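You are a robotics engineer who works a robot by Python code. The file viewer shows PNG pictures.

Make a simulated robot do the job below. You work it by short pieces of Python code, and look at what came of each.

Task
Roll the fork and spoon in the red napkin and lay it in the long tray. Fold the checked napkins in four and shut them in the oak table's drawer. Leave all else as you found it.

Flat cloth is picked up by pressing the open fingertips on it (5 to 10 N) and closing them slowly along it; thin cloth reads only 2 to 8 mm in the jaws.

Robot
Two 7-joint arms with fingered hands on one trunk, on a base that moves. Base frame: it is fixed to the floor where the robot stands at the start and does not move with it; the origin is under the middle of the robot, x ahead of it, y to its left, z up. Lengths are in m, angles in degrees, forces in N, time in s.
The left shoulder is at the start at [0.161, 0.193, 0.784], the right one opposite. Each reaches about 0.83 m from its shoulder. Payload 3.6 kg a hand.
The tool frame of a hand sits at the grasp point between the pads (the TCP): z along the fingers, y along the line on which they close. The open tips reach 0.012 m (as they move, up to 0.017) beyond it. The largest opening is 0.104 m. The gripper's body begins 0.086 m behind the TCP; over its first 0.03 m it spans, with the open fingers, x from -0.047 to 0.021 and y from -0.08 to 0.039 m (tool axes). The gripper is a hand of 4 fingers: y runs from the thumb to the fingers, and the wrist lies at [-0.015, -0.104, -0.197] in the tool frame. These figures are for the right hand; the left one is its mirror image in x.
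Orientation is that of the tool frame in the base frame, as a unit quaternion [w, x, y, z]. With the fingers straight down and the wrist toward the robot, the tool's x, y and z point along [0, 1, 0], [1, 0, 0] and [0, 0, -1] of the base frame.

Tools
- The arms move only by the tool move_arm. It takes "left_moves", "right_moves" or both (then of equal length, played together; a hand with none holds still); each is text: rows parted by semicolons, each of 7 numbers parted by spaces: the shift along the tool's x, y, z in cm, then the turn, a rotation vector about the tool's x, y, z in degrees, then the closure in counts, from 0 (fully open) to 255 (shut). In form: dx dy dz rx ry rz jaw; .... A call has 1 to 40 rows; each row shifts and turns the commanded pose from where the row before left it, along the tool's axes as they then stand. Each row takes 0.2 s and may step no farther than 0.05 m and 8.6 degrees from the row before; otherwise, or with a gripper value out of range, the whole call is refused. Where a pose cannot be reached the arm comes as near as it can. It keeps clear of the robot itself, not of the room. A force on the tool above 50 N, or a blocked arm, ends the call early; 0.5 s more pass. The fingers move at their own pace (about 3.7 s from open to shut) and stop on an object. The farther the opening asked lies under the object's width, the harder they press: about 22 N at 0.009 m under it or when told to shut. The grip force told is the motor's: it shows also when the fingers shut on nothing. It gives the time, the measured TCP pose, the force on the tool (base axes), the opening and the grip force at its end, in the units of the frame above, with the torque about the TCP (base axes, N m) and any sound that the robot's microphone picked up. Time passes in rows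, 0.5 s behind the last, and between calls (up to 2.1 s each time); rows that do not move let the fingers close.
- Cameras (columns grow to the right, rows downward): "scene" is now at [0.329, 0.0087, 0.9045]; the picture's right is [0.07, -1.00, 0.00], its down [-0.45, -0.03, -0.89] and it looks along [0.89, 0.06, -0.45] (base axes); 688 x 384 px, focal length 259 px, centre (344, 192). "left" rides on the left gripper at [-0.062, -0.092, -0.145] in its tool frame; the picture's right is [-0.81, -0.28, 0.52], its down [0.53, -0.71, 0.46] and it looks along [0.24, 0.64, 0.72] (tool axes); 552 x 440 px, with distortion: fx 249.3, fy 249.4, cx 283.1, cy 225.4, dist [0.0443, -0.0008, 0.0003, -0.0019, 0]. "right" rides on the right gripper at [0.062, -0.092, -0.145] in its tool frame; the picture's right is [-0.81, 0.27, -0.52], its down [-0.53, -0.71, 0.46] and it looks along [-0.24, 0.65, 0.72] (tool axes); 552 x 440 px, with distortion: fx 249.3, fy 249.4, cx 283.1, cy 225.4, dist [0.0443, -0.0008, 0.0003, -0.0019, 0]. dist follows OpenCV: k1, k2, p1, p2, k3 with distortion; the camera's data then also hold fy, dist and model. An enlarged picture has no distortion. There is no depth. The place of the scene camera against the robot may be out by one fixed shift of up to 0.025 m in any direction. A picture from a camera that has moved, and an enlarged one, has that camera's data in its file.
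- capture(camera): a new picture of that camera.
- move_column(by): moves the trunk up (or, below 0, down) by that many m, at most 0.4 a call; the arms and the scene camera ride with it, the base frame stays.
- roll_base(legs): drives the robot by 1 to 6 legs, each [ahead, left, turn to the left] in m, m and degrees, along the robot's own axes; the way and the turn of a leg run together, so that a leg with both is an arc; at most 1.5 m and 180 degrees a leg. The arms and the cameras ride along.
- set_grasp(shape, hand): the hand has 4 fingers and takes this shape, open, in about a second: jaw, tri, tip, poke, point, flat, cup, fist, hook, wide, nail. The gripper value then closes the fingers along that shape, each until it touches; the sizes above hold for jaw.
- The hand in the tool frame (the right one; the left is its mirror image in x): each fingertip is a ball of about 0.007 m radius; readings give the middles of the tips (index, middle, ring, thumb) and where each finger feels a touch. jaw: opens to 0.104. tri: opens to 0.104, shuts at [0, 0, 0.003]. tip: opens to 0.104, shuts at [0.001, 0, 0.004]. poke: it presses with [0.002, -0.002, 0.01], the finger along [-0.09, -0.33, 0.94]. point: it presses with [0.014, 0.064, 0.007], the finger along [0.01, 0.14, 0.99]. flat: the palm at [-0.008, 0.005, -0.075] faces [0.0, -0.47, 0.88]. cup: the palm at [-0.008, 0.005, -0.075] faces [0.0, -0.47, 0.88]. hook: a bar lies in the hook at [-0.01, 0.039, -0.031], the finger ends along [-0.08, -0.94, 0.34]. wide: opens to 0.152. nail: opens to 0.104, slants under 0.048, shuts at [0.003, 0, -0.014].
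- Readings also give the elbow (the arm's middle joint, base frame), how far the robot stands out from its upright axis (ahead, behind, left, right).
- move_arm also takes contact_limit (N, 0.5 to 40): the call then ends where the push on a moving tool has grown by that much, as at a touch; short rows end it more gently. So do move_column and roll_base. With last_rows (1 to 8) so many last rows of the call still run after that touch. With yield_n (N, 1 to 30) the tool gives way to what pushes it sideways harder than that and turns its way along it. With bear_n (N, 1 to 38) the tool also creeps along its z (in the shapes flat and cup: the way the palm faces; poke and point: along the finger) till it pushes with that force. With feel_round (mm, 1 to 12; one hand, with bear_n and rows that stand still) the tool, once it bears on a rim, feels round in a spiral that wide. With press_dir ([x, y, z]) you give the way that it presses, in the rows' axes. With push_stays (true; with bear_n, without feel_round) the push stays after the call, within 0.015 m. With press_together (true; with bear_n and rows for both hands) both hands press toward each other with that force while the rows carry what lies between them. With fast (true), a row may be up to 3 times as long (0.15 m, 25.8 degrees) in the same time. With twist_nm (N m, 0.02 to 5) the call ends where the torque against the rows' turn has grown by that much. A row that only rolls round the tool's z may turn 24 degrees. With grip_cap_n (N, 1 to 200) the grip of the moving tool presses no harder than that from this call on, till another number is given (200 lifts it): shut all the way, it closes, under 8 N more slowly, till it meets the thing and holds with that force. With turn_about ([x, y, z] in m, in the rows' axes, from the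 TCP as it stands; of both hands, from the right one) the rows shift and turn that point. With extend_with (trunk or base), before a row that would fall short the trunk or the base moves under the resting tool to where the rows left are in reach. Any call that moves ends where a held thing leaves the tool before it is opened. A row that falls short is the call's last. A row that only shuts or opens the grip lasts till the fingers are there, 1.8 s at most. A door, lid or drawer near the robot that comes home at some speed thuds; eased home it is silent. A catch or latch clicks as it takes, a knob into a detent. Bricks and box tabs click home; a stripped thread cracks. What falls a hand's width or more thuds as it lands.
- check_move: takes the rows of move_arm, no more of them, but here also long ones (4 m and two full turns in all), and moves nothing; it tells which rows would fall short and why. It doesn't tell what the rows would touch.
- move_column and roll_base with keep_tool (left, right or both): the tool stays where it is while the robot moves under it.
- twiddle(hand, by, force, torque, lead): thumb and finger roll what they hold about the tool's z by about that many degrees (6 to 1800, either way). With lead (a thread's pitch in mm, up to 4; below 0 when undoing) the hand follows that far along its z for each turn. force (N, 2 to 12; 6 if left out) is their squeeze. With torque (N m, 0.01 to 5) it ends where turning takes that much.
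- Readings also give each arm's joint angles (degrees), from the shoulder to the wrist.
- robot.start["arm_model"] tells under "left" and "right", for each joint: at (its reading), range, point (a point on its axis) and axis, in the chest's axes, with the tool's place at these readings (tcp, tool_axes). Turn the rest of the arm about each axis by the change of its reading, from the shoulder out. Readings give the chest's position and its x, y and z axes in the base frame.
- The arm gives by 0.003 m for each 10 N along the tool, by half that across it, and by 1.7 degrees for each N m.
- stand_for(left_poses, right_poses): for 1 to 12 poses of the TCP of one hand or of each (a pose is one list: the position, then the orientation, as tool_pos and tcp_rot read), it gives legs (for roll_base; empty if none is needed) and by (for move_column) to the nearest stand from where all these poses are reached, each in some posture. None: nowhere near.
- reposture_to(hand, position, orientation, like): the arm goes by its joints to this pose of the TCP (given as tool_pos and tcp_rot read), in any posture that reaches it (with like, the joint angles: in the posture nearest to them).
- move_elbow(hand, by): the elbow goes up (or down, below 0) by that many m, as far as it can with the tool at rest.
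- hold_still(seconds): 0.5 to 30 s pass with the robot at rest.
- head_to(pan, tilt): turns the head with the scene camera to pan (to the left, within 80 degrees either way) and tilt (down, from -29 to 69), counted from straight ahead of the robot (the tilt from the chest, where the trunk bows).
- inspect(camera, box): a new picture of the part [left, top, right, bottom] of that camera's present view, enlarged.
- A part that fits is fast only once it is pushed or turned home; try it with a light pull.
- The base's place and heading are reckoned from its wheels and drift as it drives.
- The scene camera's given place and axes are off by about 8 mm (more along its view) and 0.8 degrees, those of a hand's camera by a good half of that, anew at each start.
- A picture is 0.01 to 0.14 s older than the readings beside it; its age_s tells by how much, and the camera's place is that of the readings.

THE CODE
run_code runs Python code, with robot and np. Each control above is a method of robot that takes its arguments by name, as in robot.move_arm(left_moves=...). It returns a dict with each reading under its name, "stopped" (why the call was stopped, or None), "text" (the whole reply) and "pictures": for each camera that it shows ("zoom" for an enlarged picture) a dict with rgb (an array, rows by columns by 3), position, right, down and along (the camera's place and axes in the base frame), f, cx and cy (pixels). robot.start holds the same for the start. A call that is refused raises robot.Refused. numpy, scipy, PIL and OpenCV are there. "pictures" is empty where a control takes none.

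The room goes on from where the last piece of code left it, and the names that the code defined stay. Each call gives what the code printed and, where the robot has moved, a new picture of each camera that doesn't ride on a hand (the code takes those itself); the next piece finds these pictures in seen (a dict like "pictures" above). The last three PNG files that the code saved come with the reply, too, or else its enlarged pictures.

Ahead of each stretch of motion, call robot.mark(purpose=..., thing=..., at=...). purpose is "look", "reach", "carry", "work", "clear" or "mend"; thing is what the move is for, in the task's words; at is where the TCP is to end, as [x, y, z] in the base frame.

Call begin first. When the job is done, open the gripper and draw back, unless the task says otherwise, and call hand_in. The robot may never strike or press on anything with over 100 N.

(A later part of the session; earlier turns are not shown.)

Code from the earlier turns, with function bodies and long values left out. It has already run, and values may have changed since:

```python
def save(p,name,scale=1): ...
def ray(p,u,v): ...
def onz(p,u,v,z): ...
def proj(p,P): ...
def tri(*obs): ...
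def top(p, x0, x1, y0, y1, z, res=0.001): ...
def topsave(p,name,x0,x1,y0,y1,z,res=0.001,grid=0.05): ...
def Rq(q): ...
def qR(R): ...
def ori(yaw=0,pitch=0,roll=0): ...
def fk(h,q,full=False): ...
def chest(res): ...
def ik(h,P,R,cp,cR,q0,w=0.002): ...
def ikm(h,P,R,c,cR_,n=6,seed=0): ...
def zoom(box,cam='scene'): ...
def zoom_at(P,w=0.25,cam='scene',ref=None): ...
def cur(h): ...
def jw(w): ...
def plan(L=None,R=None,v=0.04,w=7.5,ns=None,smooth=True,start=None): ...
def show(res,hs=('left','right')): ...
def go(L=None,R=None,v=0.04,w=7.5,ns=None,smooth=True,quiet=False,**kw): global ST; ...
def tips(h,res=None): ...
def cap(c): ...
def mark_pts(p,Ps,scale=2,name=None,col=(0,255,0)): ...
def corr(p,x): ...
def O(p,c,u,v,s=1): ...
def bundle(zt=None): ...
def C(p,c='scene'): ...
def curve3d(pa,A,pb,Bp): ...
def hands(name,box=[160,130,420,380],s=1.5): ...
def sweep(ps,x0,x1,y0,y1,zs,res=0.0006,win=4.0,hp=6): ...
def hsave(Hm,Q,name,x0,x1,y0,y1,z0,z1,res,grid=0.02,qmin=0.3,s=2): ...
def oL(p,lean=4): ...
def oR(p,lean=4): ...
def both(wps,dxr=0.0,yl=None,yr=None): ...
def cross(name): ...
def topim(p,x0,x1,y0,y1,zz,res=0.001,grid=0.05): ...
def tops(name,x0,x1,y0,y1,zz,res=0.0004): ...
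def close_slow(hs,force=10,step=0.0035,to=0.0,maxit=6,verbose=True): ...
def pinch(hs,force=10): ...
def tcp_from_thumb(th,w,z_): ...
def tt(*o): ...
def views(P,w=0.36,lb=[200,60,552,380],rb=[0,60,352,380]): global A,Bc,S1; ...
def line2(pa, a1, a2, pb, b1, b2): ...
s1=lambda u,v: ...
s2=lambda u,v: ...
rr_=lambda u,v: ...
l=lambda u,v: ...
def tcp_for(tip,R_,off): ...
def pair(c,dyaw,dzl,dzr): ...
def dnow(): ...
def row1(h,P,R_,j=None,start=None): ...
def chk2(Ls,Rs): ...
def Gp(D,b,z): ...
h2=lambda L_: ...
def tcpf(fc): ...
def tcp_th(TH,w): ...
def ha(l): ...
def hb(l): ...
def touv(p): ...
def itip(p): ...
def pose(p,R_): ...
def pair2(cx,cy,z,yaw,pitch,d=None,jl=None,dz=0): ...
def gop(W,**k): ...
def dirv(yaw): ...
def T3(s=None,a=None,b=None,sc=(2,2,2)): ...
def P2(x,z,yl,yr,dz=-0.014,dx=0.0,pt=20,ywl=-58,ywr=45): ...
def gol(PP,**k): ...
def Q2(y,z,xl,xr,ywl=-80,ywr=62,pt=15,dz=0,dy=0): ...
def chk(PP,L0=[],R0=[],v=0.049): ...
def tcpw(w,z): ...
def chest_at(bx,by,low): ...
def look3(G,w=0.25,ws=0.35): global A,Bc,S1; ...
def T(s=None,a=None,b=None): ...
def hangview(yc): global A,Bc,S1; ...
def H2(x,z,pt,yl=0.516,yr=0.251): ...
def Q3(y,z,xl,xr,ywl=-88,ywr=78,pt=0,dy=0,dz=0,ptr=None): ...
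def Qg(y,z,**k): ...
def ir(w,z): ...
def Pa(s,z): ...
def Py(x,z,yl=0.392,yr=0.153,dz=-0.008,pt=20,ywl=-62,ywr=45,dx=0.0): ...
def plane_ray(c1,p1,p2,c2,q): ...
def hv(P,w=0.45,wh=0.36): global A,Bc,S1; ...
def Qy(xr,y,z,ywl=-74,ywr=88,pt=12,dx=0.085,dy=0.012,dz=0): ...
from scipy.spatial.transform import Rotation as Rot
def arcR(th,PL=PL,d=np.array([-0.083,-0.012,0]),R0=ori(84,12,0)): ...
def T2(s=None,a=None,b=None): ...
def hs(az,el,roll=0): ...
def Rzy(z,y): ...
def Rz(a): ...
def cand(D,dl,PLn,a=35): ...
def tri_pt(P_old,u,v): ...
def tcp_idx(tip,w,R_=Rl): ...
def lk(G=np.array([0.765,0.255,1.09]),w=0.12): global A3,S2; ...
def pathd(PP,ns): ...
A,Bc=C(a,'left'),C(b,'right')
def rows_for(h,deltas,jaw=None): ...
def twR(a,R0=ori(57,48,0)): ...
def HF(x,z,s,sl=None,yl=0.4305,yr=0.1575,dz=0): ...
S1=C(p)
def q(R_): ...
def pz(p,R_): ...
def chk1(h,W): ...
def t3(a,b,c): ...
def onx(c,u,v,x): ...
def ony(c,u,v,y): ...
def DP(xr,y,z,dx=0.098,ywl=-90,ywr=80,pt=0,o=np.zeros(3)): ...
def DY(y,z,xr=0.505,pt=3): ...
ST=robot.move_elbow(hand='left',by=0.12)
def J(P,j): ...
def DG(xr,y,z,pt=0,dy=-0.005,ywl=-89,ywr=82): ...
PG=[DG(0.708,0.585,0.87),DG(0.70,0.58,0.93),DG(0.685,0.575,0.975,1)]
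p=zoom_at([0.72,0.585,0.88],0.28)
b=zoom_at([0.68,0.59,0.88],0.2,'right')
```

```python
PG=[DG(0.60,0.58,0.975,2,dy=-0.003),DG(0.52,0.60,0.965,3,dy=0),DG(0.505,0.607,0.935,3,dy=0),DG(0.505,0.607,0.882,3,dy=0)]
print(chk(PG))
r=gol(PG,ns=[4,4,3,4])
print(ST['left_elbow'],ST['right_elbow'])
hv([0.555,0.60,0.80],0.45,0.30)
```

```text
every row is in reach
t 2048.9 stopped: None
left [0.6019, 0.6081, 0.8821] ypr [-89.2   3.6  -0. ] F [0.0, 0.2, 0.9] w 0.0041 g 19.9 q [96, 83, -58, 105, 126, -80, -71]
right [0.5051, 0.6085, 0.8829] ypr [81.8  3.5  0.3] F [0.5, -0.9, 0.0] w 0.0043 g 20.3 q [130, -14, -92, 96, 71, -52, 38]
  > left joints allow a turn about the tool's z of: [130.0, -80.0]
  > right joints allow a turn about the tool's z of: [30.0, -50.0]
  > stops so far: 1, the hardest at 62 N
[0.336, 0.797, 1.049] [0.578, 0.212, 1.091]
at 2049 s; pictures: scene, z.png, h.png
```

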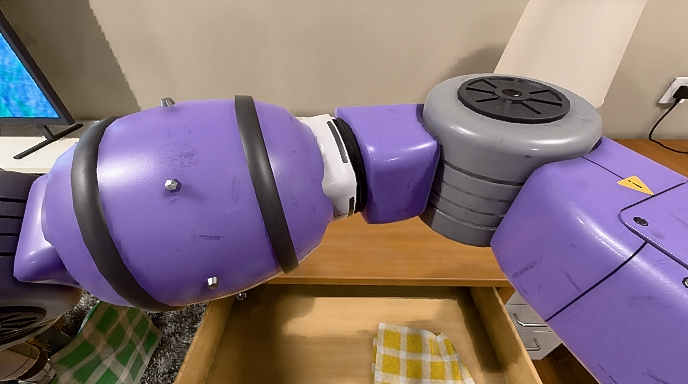

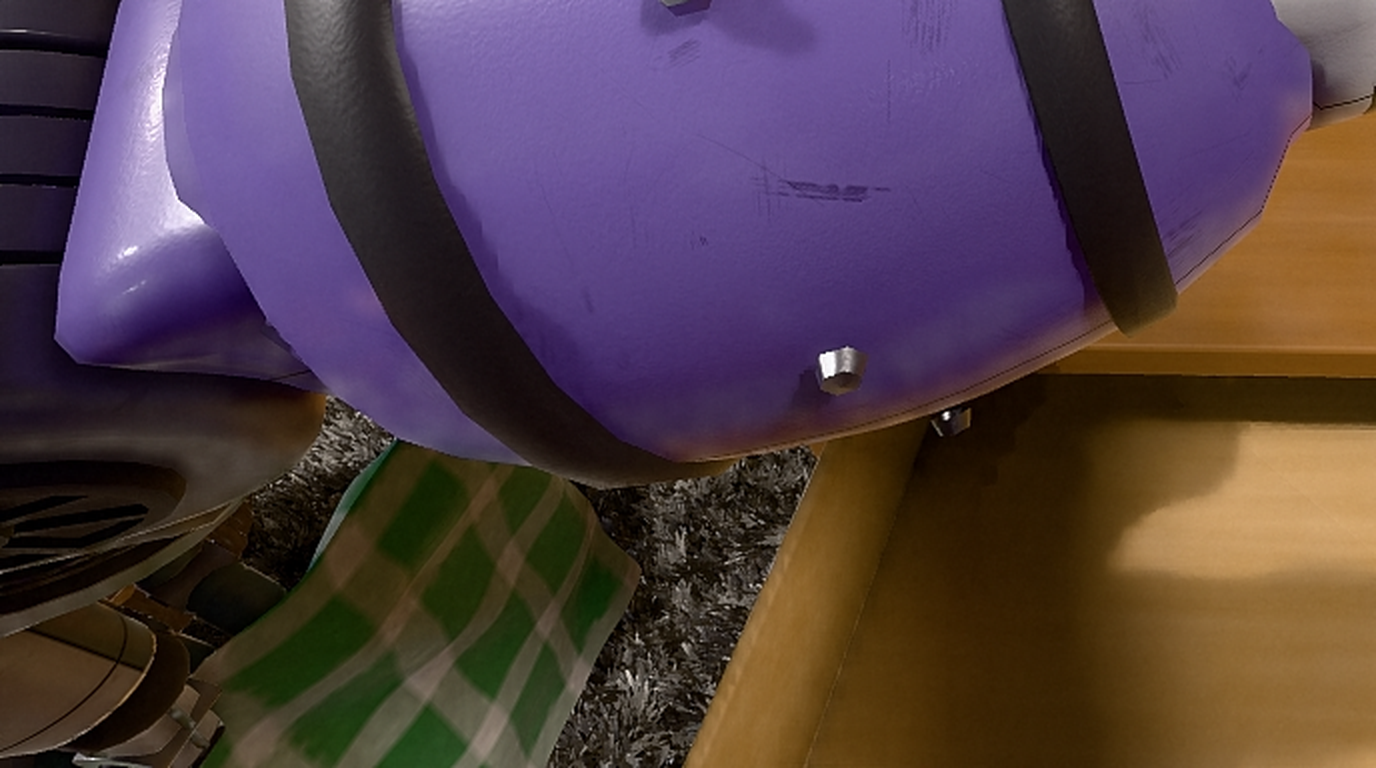

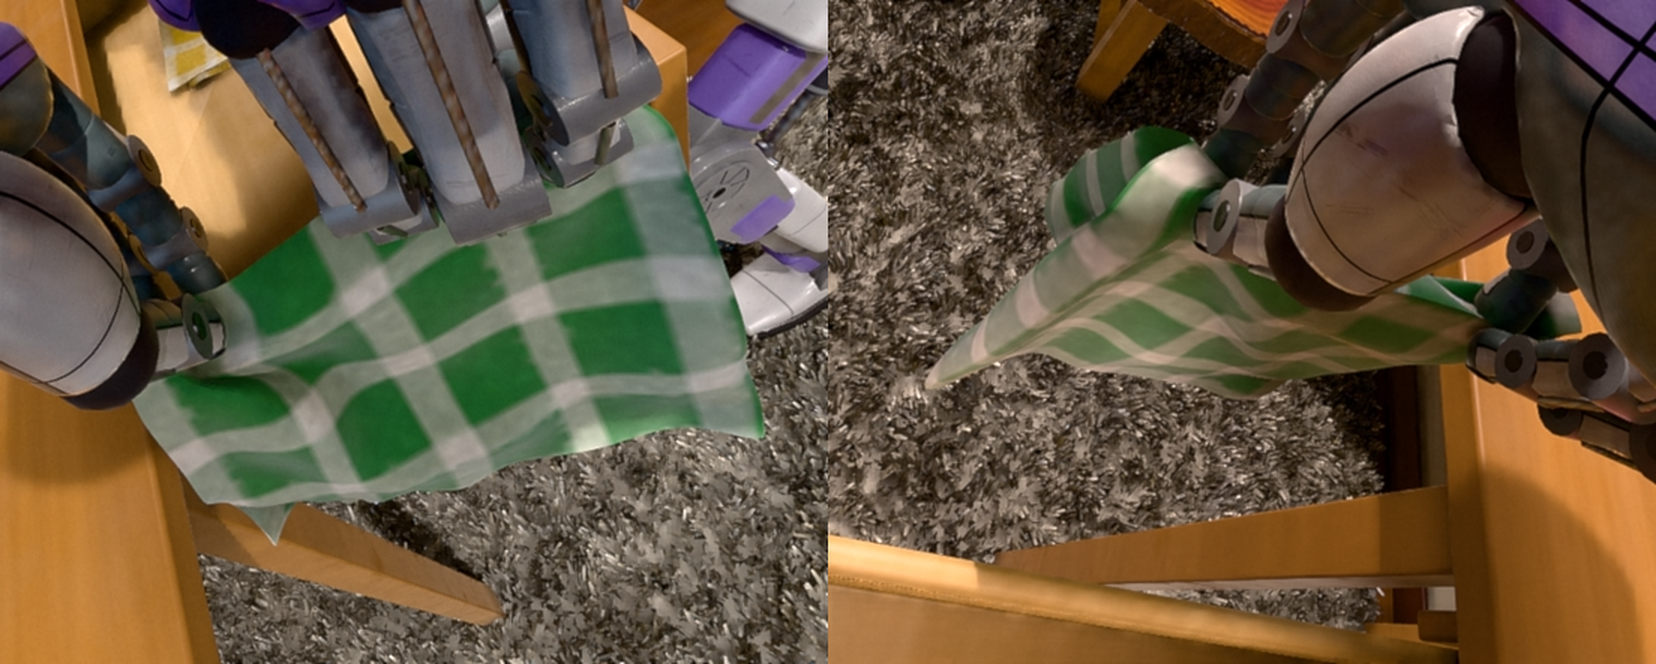

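```python
def D2(y,z,xr=0.505,pt=3): return DG(xr,y,z,pt,dy=0)
robot.mark(purpose='carry',thing='green checked napkin',at=[0.505,0.25,0.712])
PG=[D2(0.545,0.868),D2(0.51,0.856),D2(0.45,0.818),D2(0.385,0.75),D2(0.335,0.725)]
print(chk(PG+[D2(0.27,0.73),D2(0.25,0.71)]))
r=gol(PG,ns=[3,2,3,5,3])
print(ST['left_elbow'],ST['right_elbow'])
hv([0.55,0.40,0.70],0.45,0.40)
```

```text
every row is in reach
t 2053.0 stopped: None
left [0.601, 0.3335, 0.7249] ypr [-89.2   3.6  -0.1] F [0.4, 0.2, 0.7] w 0.0041 g 19.9 q [88, 46, -74, 116, 82, -54, -31]
right [0.5049, 0.3331, 0.7255] ypr [81.9  2.8  0.1] F [0.4, -1.0, 0.2] w 0.0043 g 20.0 q [111, 37, -111, 135, 41, -42, 33]
  > left joints allow a turn about the tool's z of: [180.0, -80.0]
  > right joints allow a turn about the tool's z of: [80.0, -20.0]
  > stops so far: 1, the hardest at 62 N
[0.467, 0.699, 0.927] [0.543, -0.058, 0.992]
at 2053 s; pictures: scene, z.png, h.png
```

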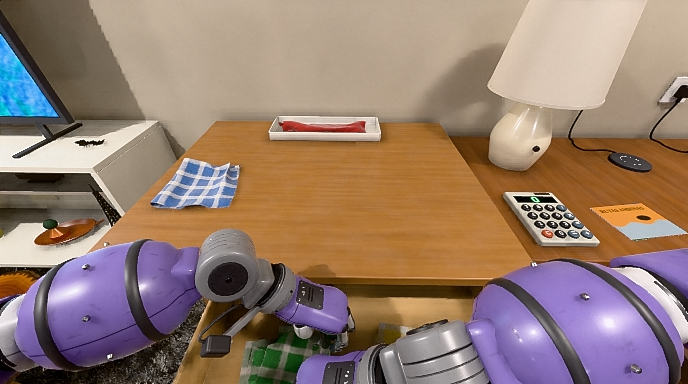

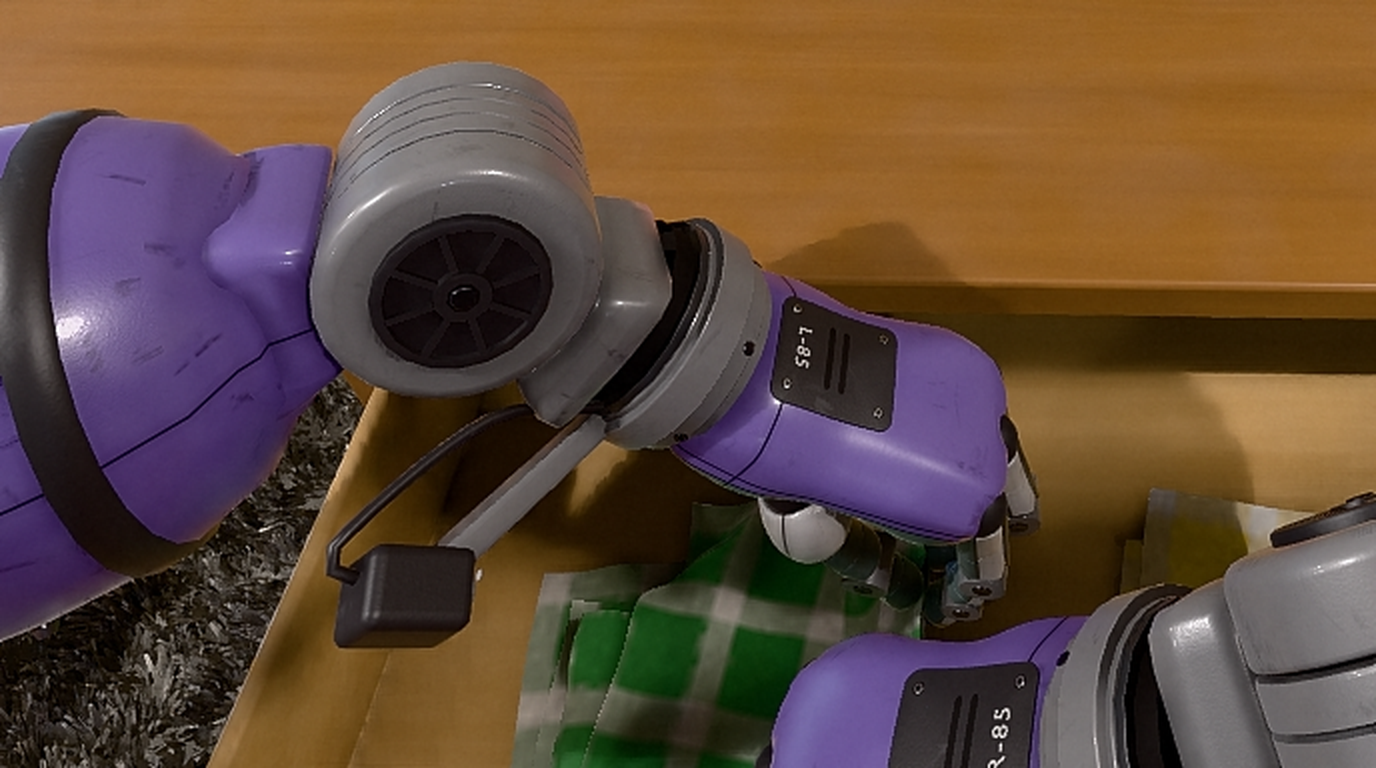

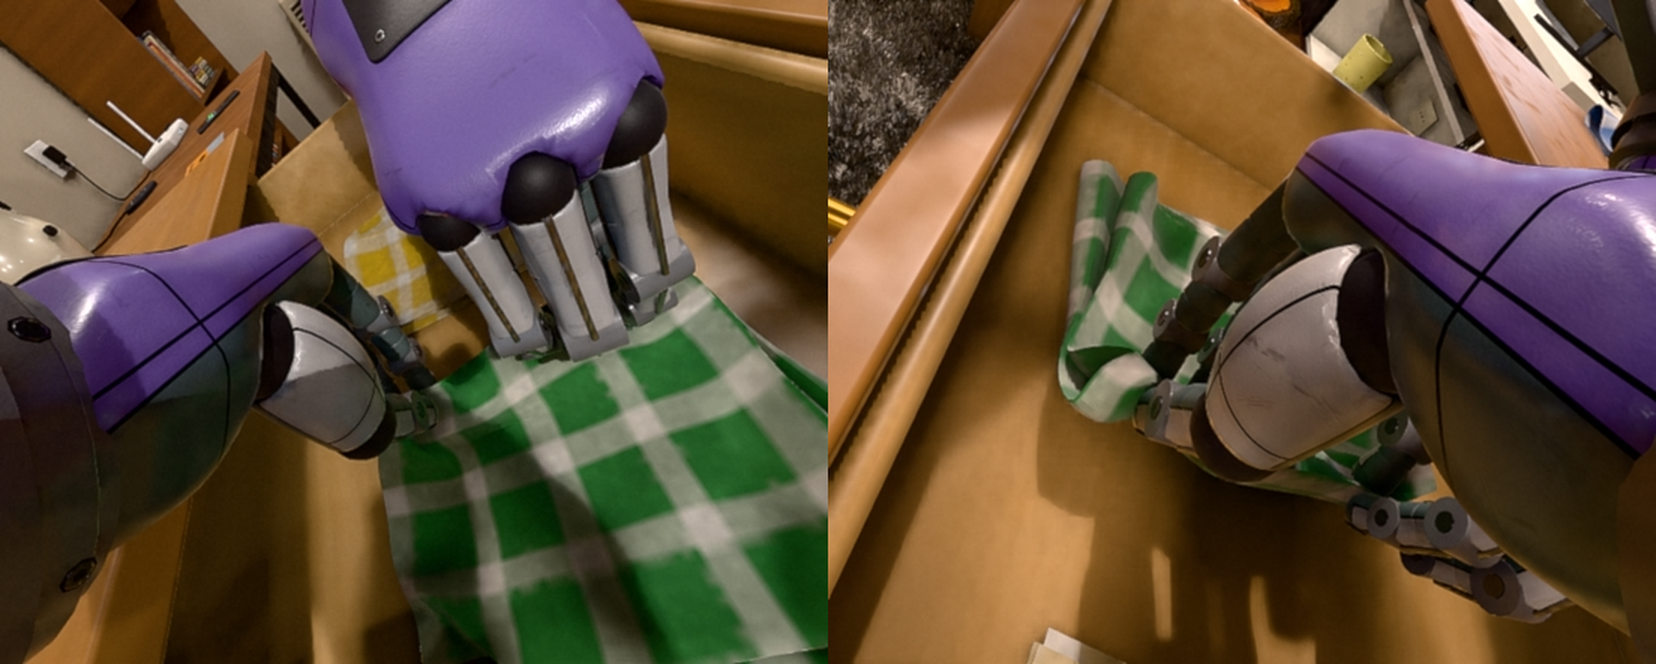

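```python
for n,uv in [('top far',(692,503)),('bottom far',(543,573)),('layer2 far',(572,602)),('top hem mid',(588,766)),('top hem',(640,600)),('bottom hem',(513,766))]:
    print(n,onz(S1,uv[0]/2,uv[1]/2,0.699).round(3),onz(S1,uv[0]/2,uv[1]/2,0.71).round(3))
for n,uv in [('bottom near',(1088,162)),('top near',(1140,173)),('fold near',(1070,400))]:
    print(n,onz(Bc,(uv[0]-828)/1.5,uv[1]/1.5,0.70).round(3),onz(Bc,(uv[0]-828)/1.5,uv[1]/1.5,0.71).round(3))
a=cap('left'); save(a,'l.png',2)
p=zoom_at([0.58,0.44,0.70],0.2); save(p,'z.png',2); S2=C(p)
```

```text
top far [0.637 0.426 0.699] [0.632 0.423 0.71 ]
bottom far [0.61  0.477 0.699] [0.606 0.473 0.71 ]
layer2 far [0.6   0.463 0.699] [0.596 0.459 0.71 ]
top hem mid [0.55  0.442 0.699] [0.547 0.439 0.71 ]
top hem [0.601 0.437 0.699] [0.597 0.434 0.71 ]
bottom hem [0.549 0.468 0.699] [0.546 0.464 0.71 ]
bottom near [0.458 0.452 0.7  ] [0.457 0.439 0.71 ]
top near [0.484 0.465 0.7  ] [0.481 0.451 0.71 ]
fold near [0.48  0.335 0.7  ] [0.477 0.329 0.71 ]
at 2053 s; pictures: l.png, z.png
```

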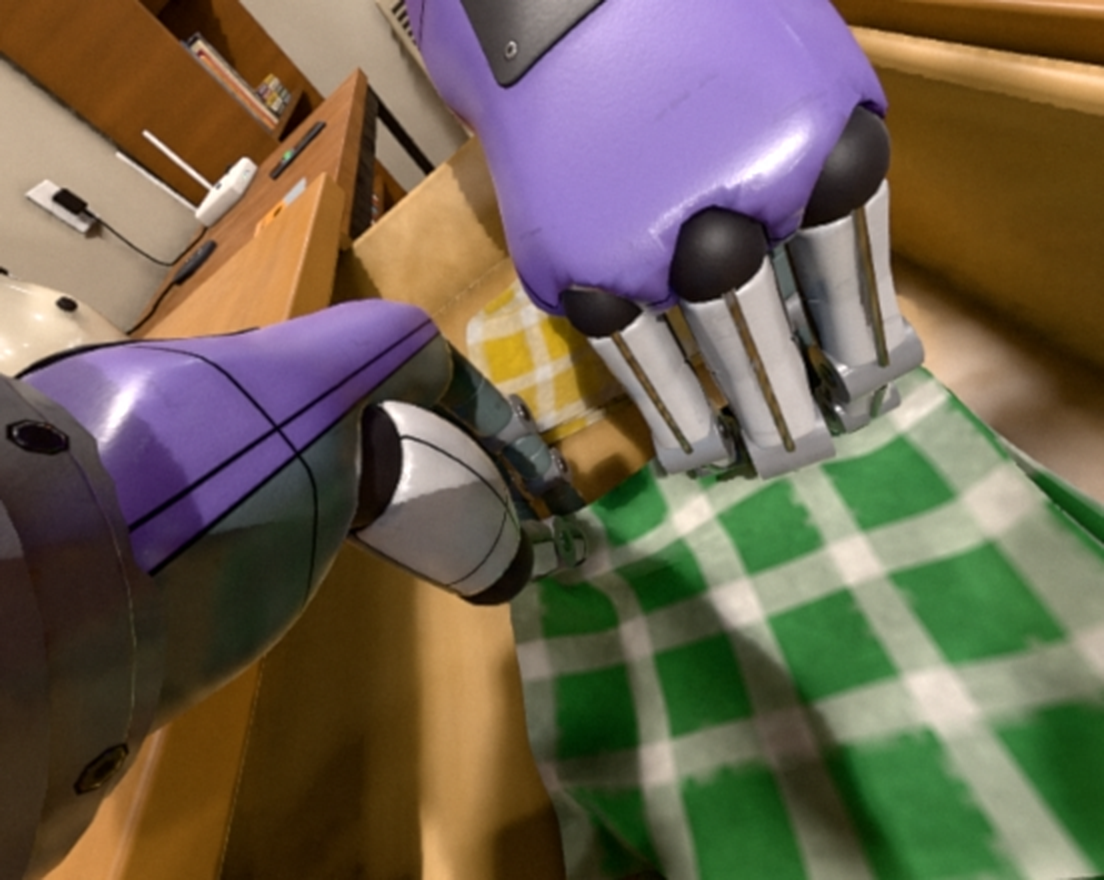

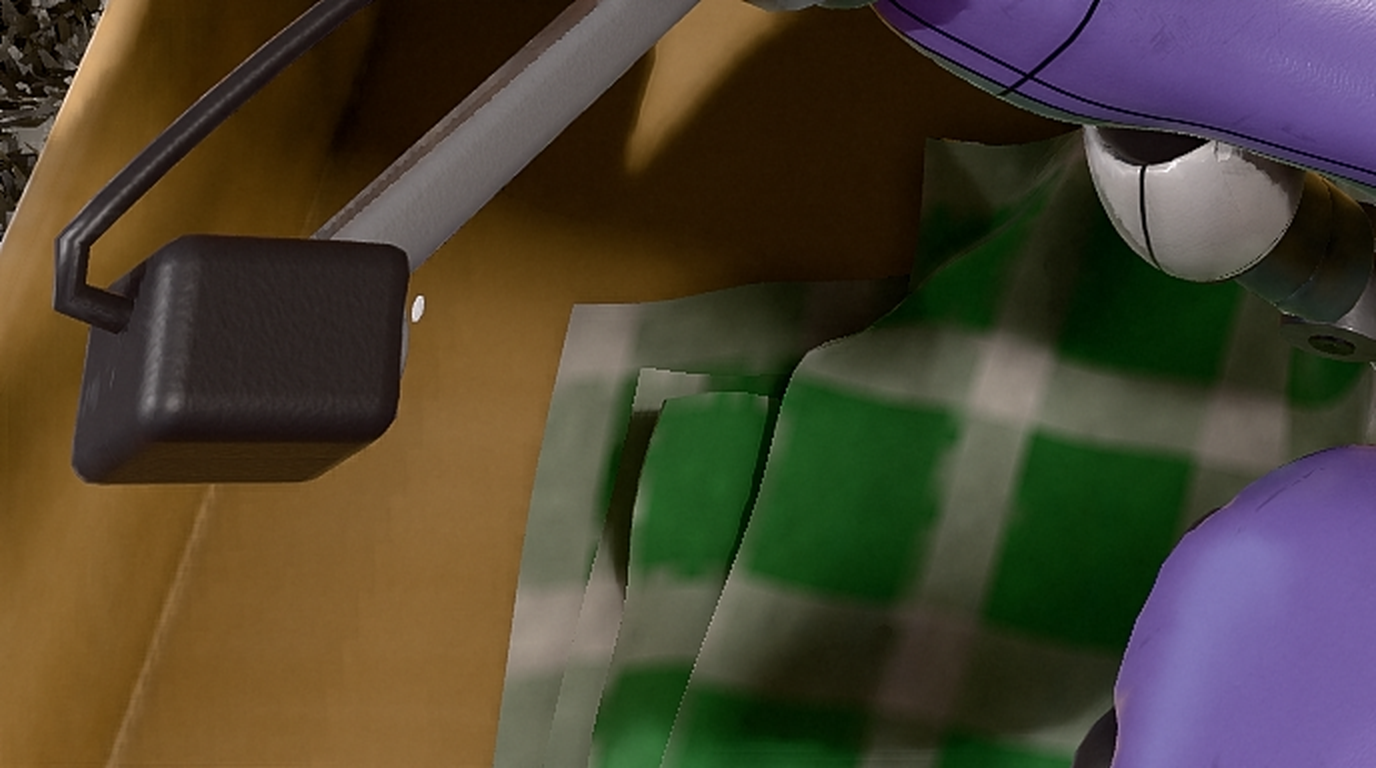

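```python
PG=[D2(0.29,0.732,0.502),D2(0.265,0.727,0.50),D2(0.25,0.713,0.50)]
r=gol(PG,ns=[3,2,3])
print(ST['left_elbow'],ST['right_elbow'])
hv([0.55,0.29,0.70],0.40,0.34)
```

```text
t 2055.1 stopped: None
left [0.5967, 0.2503, 0.7135] ypr [-88.6   4.1  -0. ] F [0.0, 0.4, 1.0] w 0.0041 g 20.0 q [88, 33, -77, 111, 71, -54, -19]
right [0.5005, 0.2503, 0.7136] ypr [81.9  2.9 -0.1] F [0.5, -0.7, 0.8] w 0.0043 g 19.9 q [116, 55, -120, 139, 44, -32, 19]
  > left joints allow a turn about the tool's z of: [170.0, -80.0]
  > right joints allow a turn about the tool's z of: [10.0, -20.0]
  > stops so far: 1, the hardest at 62 N
[0.502, 0.638, 0.902] [0.486, -0.132, 1.017]
at 2055 s; pictures: scene, z.png, h.png
```

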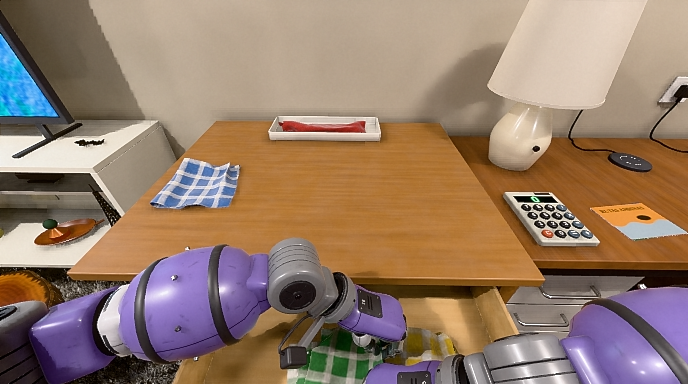

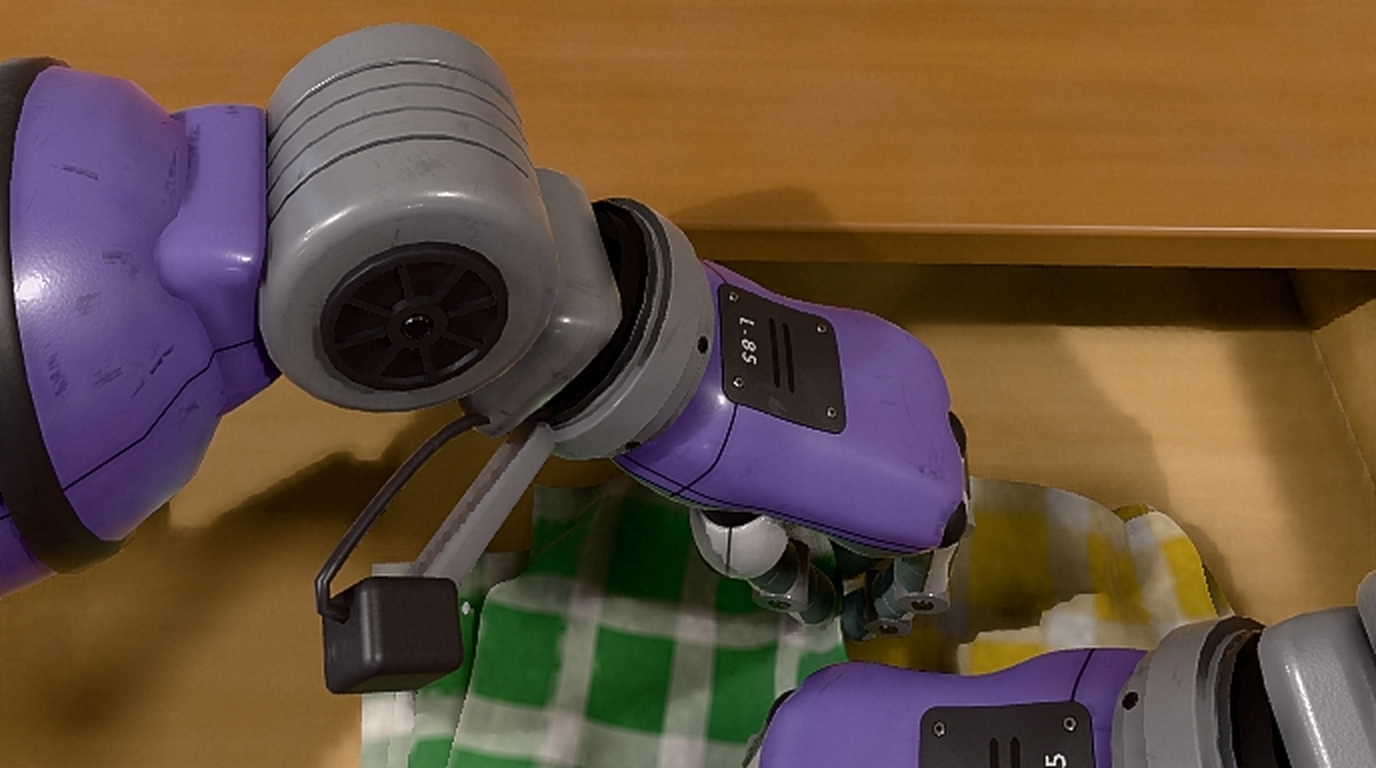

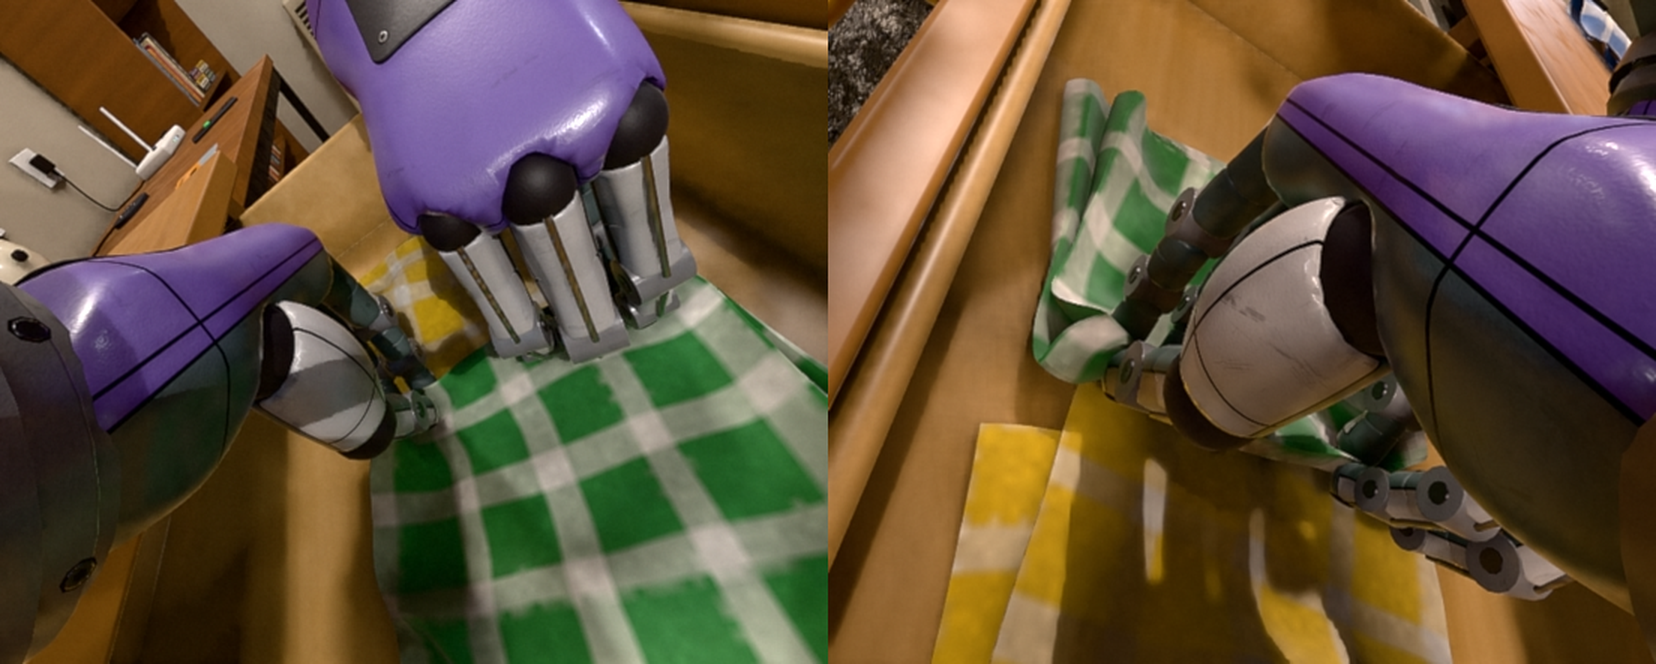

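```python
robot.mark(purpose='clear',thing='green checked napkin',at=[0.60,0.28,0.755])
j=jw(0.028)
RLs=ori(-89,3.7,0)
W=[((0.5965,0.248,0.716),RLs,jw(0.012)),((0.5965,0.243,0.718),RLs,j),((0.5965,0.243,0.72),RLs,j),((0.598,0.247,0.745),RLs,j),((0.602,0.275,0.762),RLs,j)]
print(chk1('left',W))
r=go(L=W,ns=[2,3,2,3,3])
hv([0.58,0.31,0.70],0.30,0.30)
```

```text
every row is in reach
t 2058.2 stopped: None
left [0.6024, 0.275, 0.762] ypr [-89.2   3.7   0.5] F [0.3, 0.2, 0.5] w 0.0274 g 0.1 q [92, 37, -73, 116, 77, -58, -19]
  > left joints allow a turn about the tool's z of: [180.0, -100.0]
  > stops so far: 1, the hardest at 62 N
at 2058 s; pictures: scene, z.png, h.png
```

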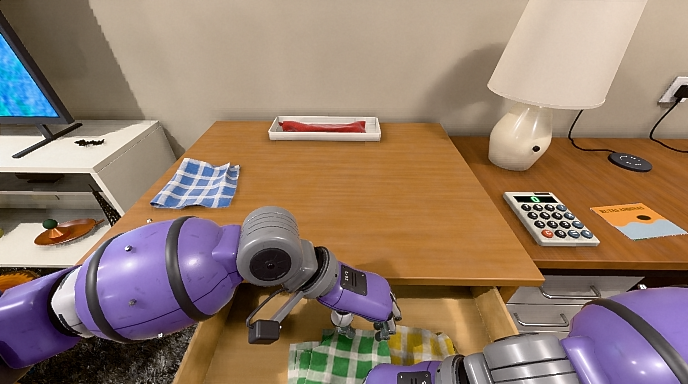

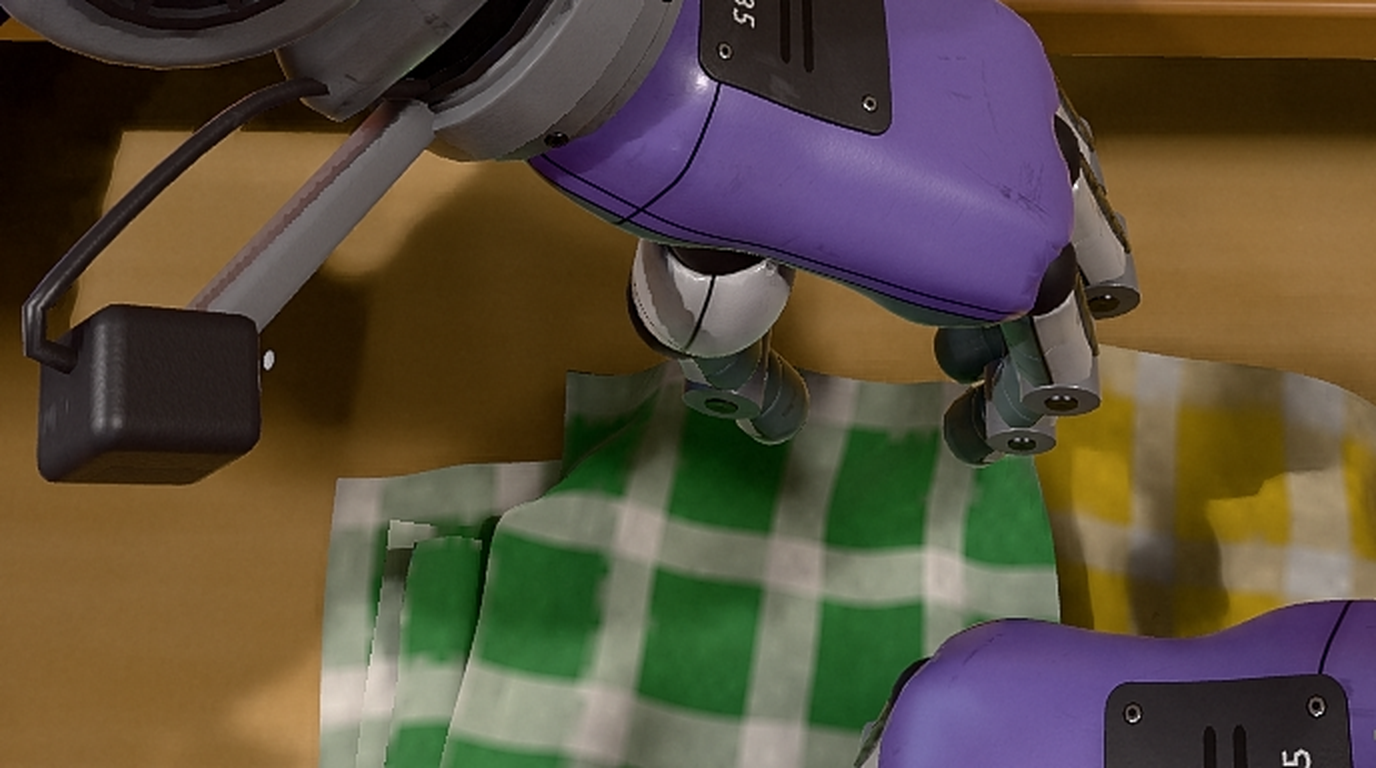

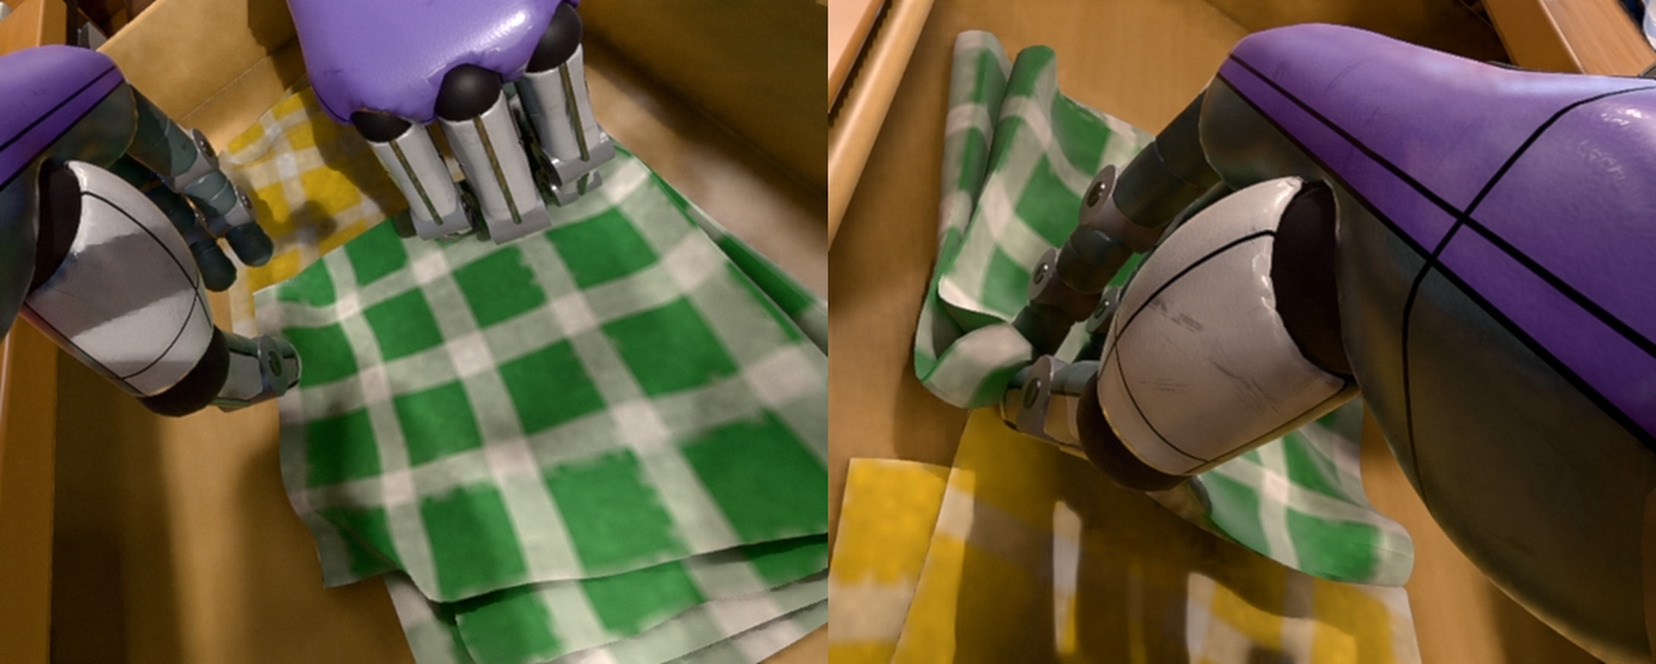

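```python
print('top corner',T(s=(567,372),a=(325,587)))
print('ridge end',T(s=(503,513),a=(440,603)))
print('ridge far',T(s=(665,368),a=(292,497)))
print('cross',T(s=(645,530),a=(395,470)))
print('fold far',T(a=(255,295),b=(1405,580)))
for n,uv in [('L1',(337,478)),('L2',(390,520)),('L3',(415,543)),('L1 far edge',(560,461))]: print(n,onz(S1,uv[0]/2,uv[1]/2,0.697).round(3))
print('L1 far edge', T(s=(560,461),a=(385,577)))
```

```text
top corner ([0.6307, 0.3463, 0.7056], [0.0004, 0.0004])
ridge end ([0.6004, 0.3596, 0.6971], [0.001, 0.001])
ridge far ([0.6264, 0.3218, 0.7196], [0.001, 0.001])
cross ([0.5934, 0.325, 0.7104], [0.0002, 0.0002])
fold far ([0.6238, 0.2352, 0.7123], [0.0002, 0.0002])
L1 [0.608 0.4   0.697]
L2 [0.6   0.386 0.697]
L3 [0.595 0.379 0.697]
L1 far edge [0.613 0.347 0.697]
L1 far edge ([0.6163, 0.3475, 0.6897], [0.0001, 0.0001])
at 2058 s; pictures: none, as the robot has not moved
```

```python
robot.mark(purpose='work',thing='green checked napkin',at=[0.62,0.35,0.712])
Rs=Rot.from_rotvec([0,-np.radians(10),0])*ori(-89,15,0)
th=np.array(ST['left_fingertips'][3]); print(ST['left_fingertips'])
def TH(p): return np.array(p)-Rs.apply(th)
print([ (TH([0.623,0.336,0.7025])+Rs.apply(t)).round(4) for t in ST['left_fingertips']])
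W=[(TH([0.623,0.333,0.738]),Rs,None),(TH([0.623,0.334,0.7045]),Rs,None)]
print(chk1('left',W+[(TH([0.622,0.375,0.7025]),Rs,None)]))
r=go(L=W,ns=[4,5]); print(ST['left_elbow'])
hv([0.61,0.345,0.70],0.22,0.2)
```

```text
[[-0.0064, 0.0206, 0.0041], [0.0112, 0.0205, 0.0046], [0.0289, 0.0222, 0.0001], [-0.0008, -0.0216, 0.0038]]
[array([0.6163, 0.2951, 0.7121]), array([0.6338, 0.2953, 0.7147]), array([0.6504, 0.2952, 0.7225]), array([0.623 , 0.336 , 0.7025])]
every row is in reach
t 2060.3 stopped: None
left [0.6217, 0.3141, 0.7132] ypr [-91.6  14.7   9.7] F [0.0, 0.5, 0.8] w 0.0274 g 0.0 q [80, 47, -72, 113, 84, -40, -46]
  > left joints allow a turn about the tool's z of: [240.0, -160.0]
  > stops so far: 1, the hardest at 62 N
[0.446, 0.704, 0.908]
at 2060 s; pictures: scene, z.png, h.png
```

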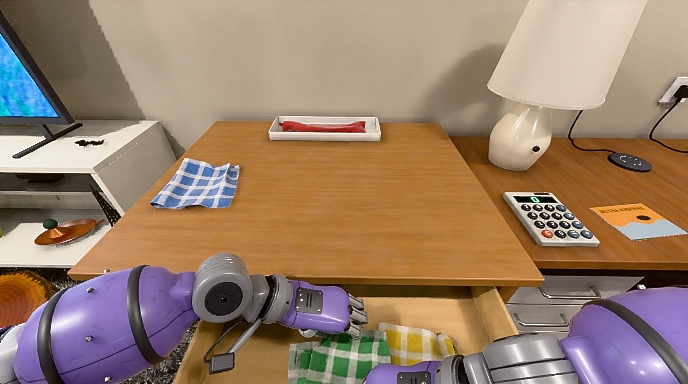

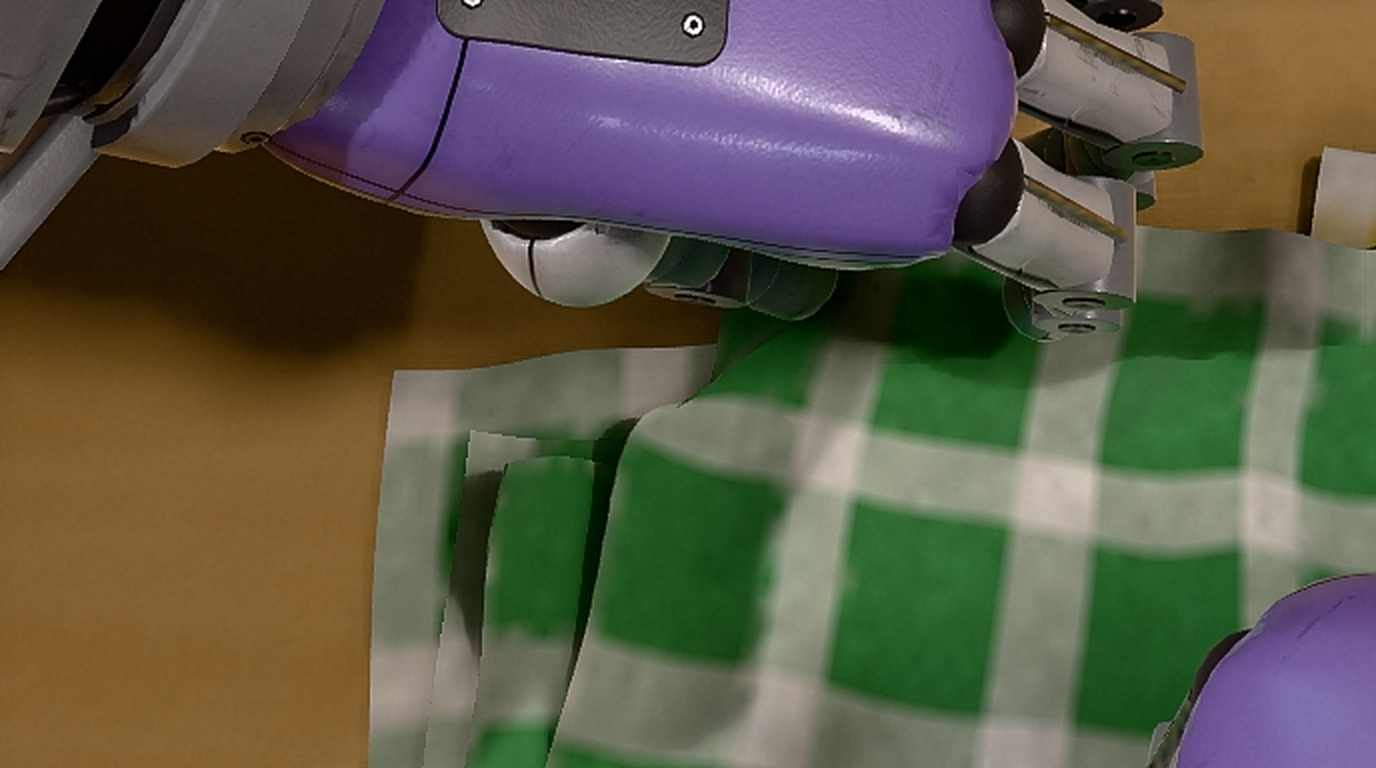

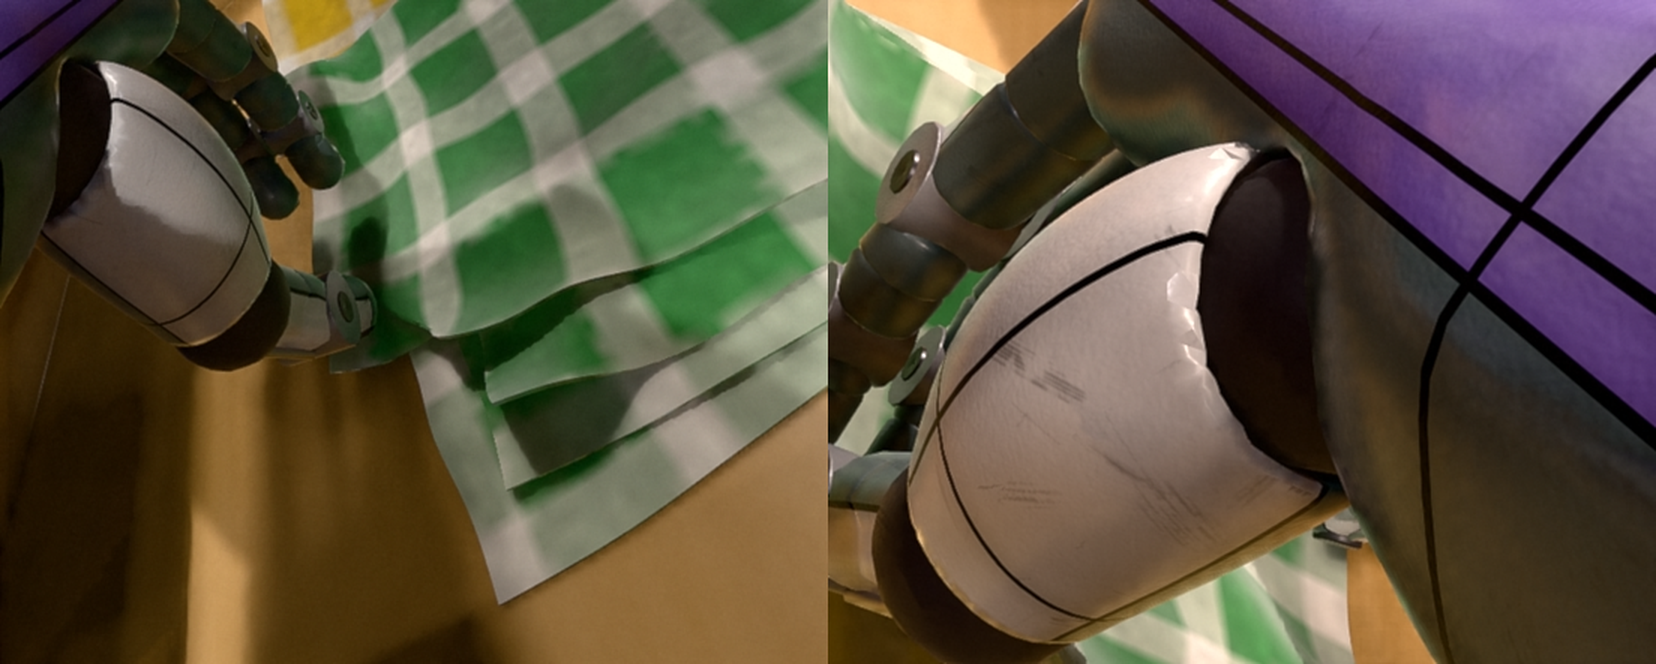

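```python
p,R_=cur('left')
pd=list(R_.inv().apply([0,0,-1]).round(4))
r=go(L=[(p,None),(p+[0,0.035,0],None),(None,None)],ns=[3,7,1],smooth=False,bear_n=2.5,press_dir=pd)
hv([0.60,0.345,0.70],0.25,0.24)
```

```text
t 2062.7 stopped: None
left [0.6217, 0.3495, 0.7082] ypr [-91.6  14.7   9.7] F [0.0, 0.4, 2.0] w 0.0276 g 0.0 q [78, 52, -70, 113, 91, -40, -55]
  > left_touch: [-, -, -, [-0.0034, -0.0258, 0.0119]]
  > left joints allow a turn about the tool's z of: [230.0, -170.0]
  > stops so far: 1, the hardest at 62 N
at 2063 s; pictures: scene, z.png, h.png
```

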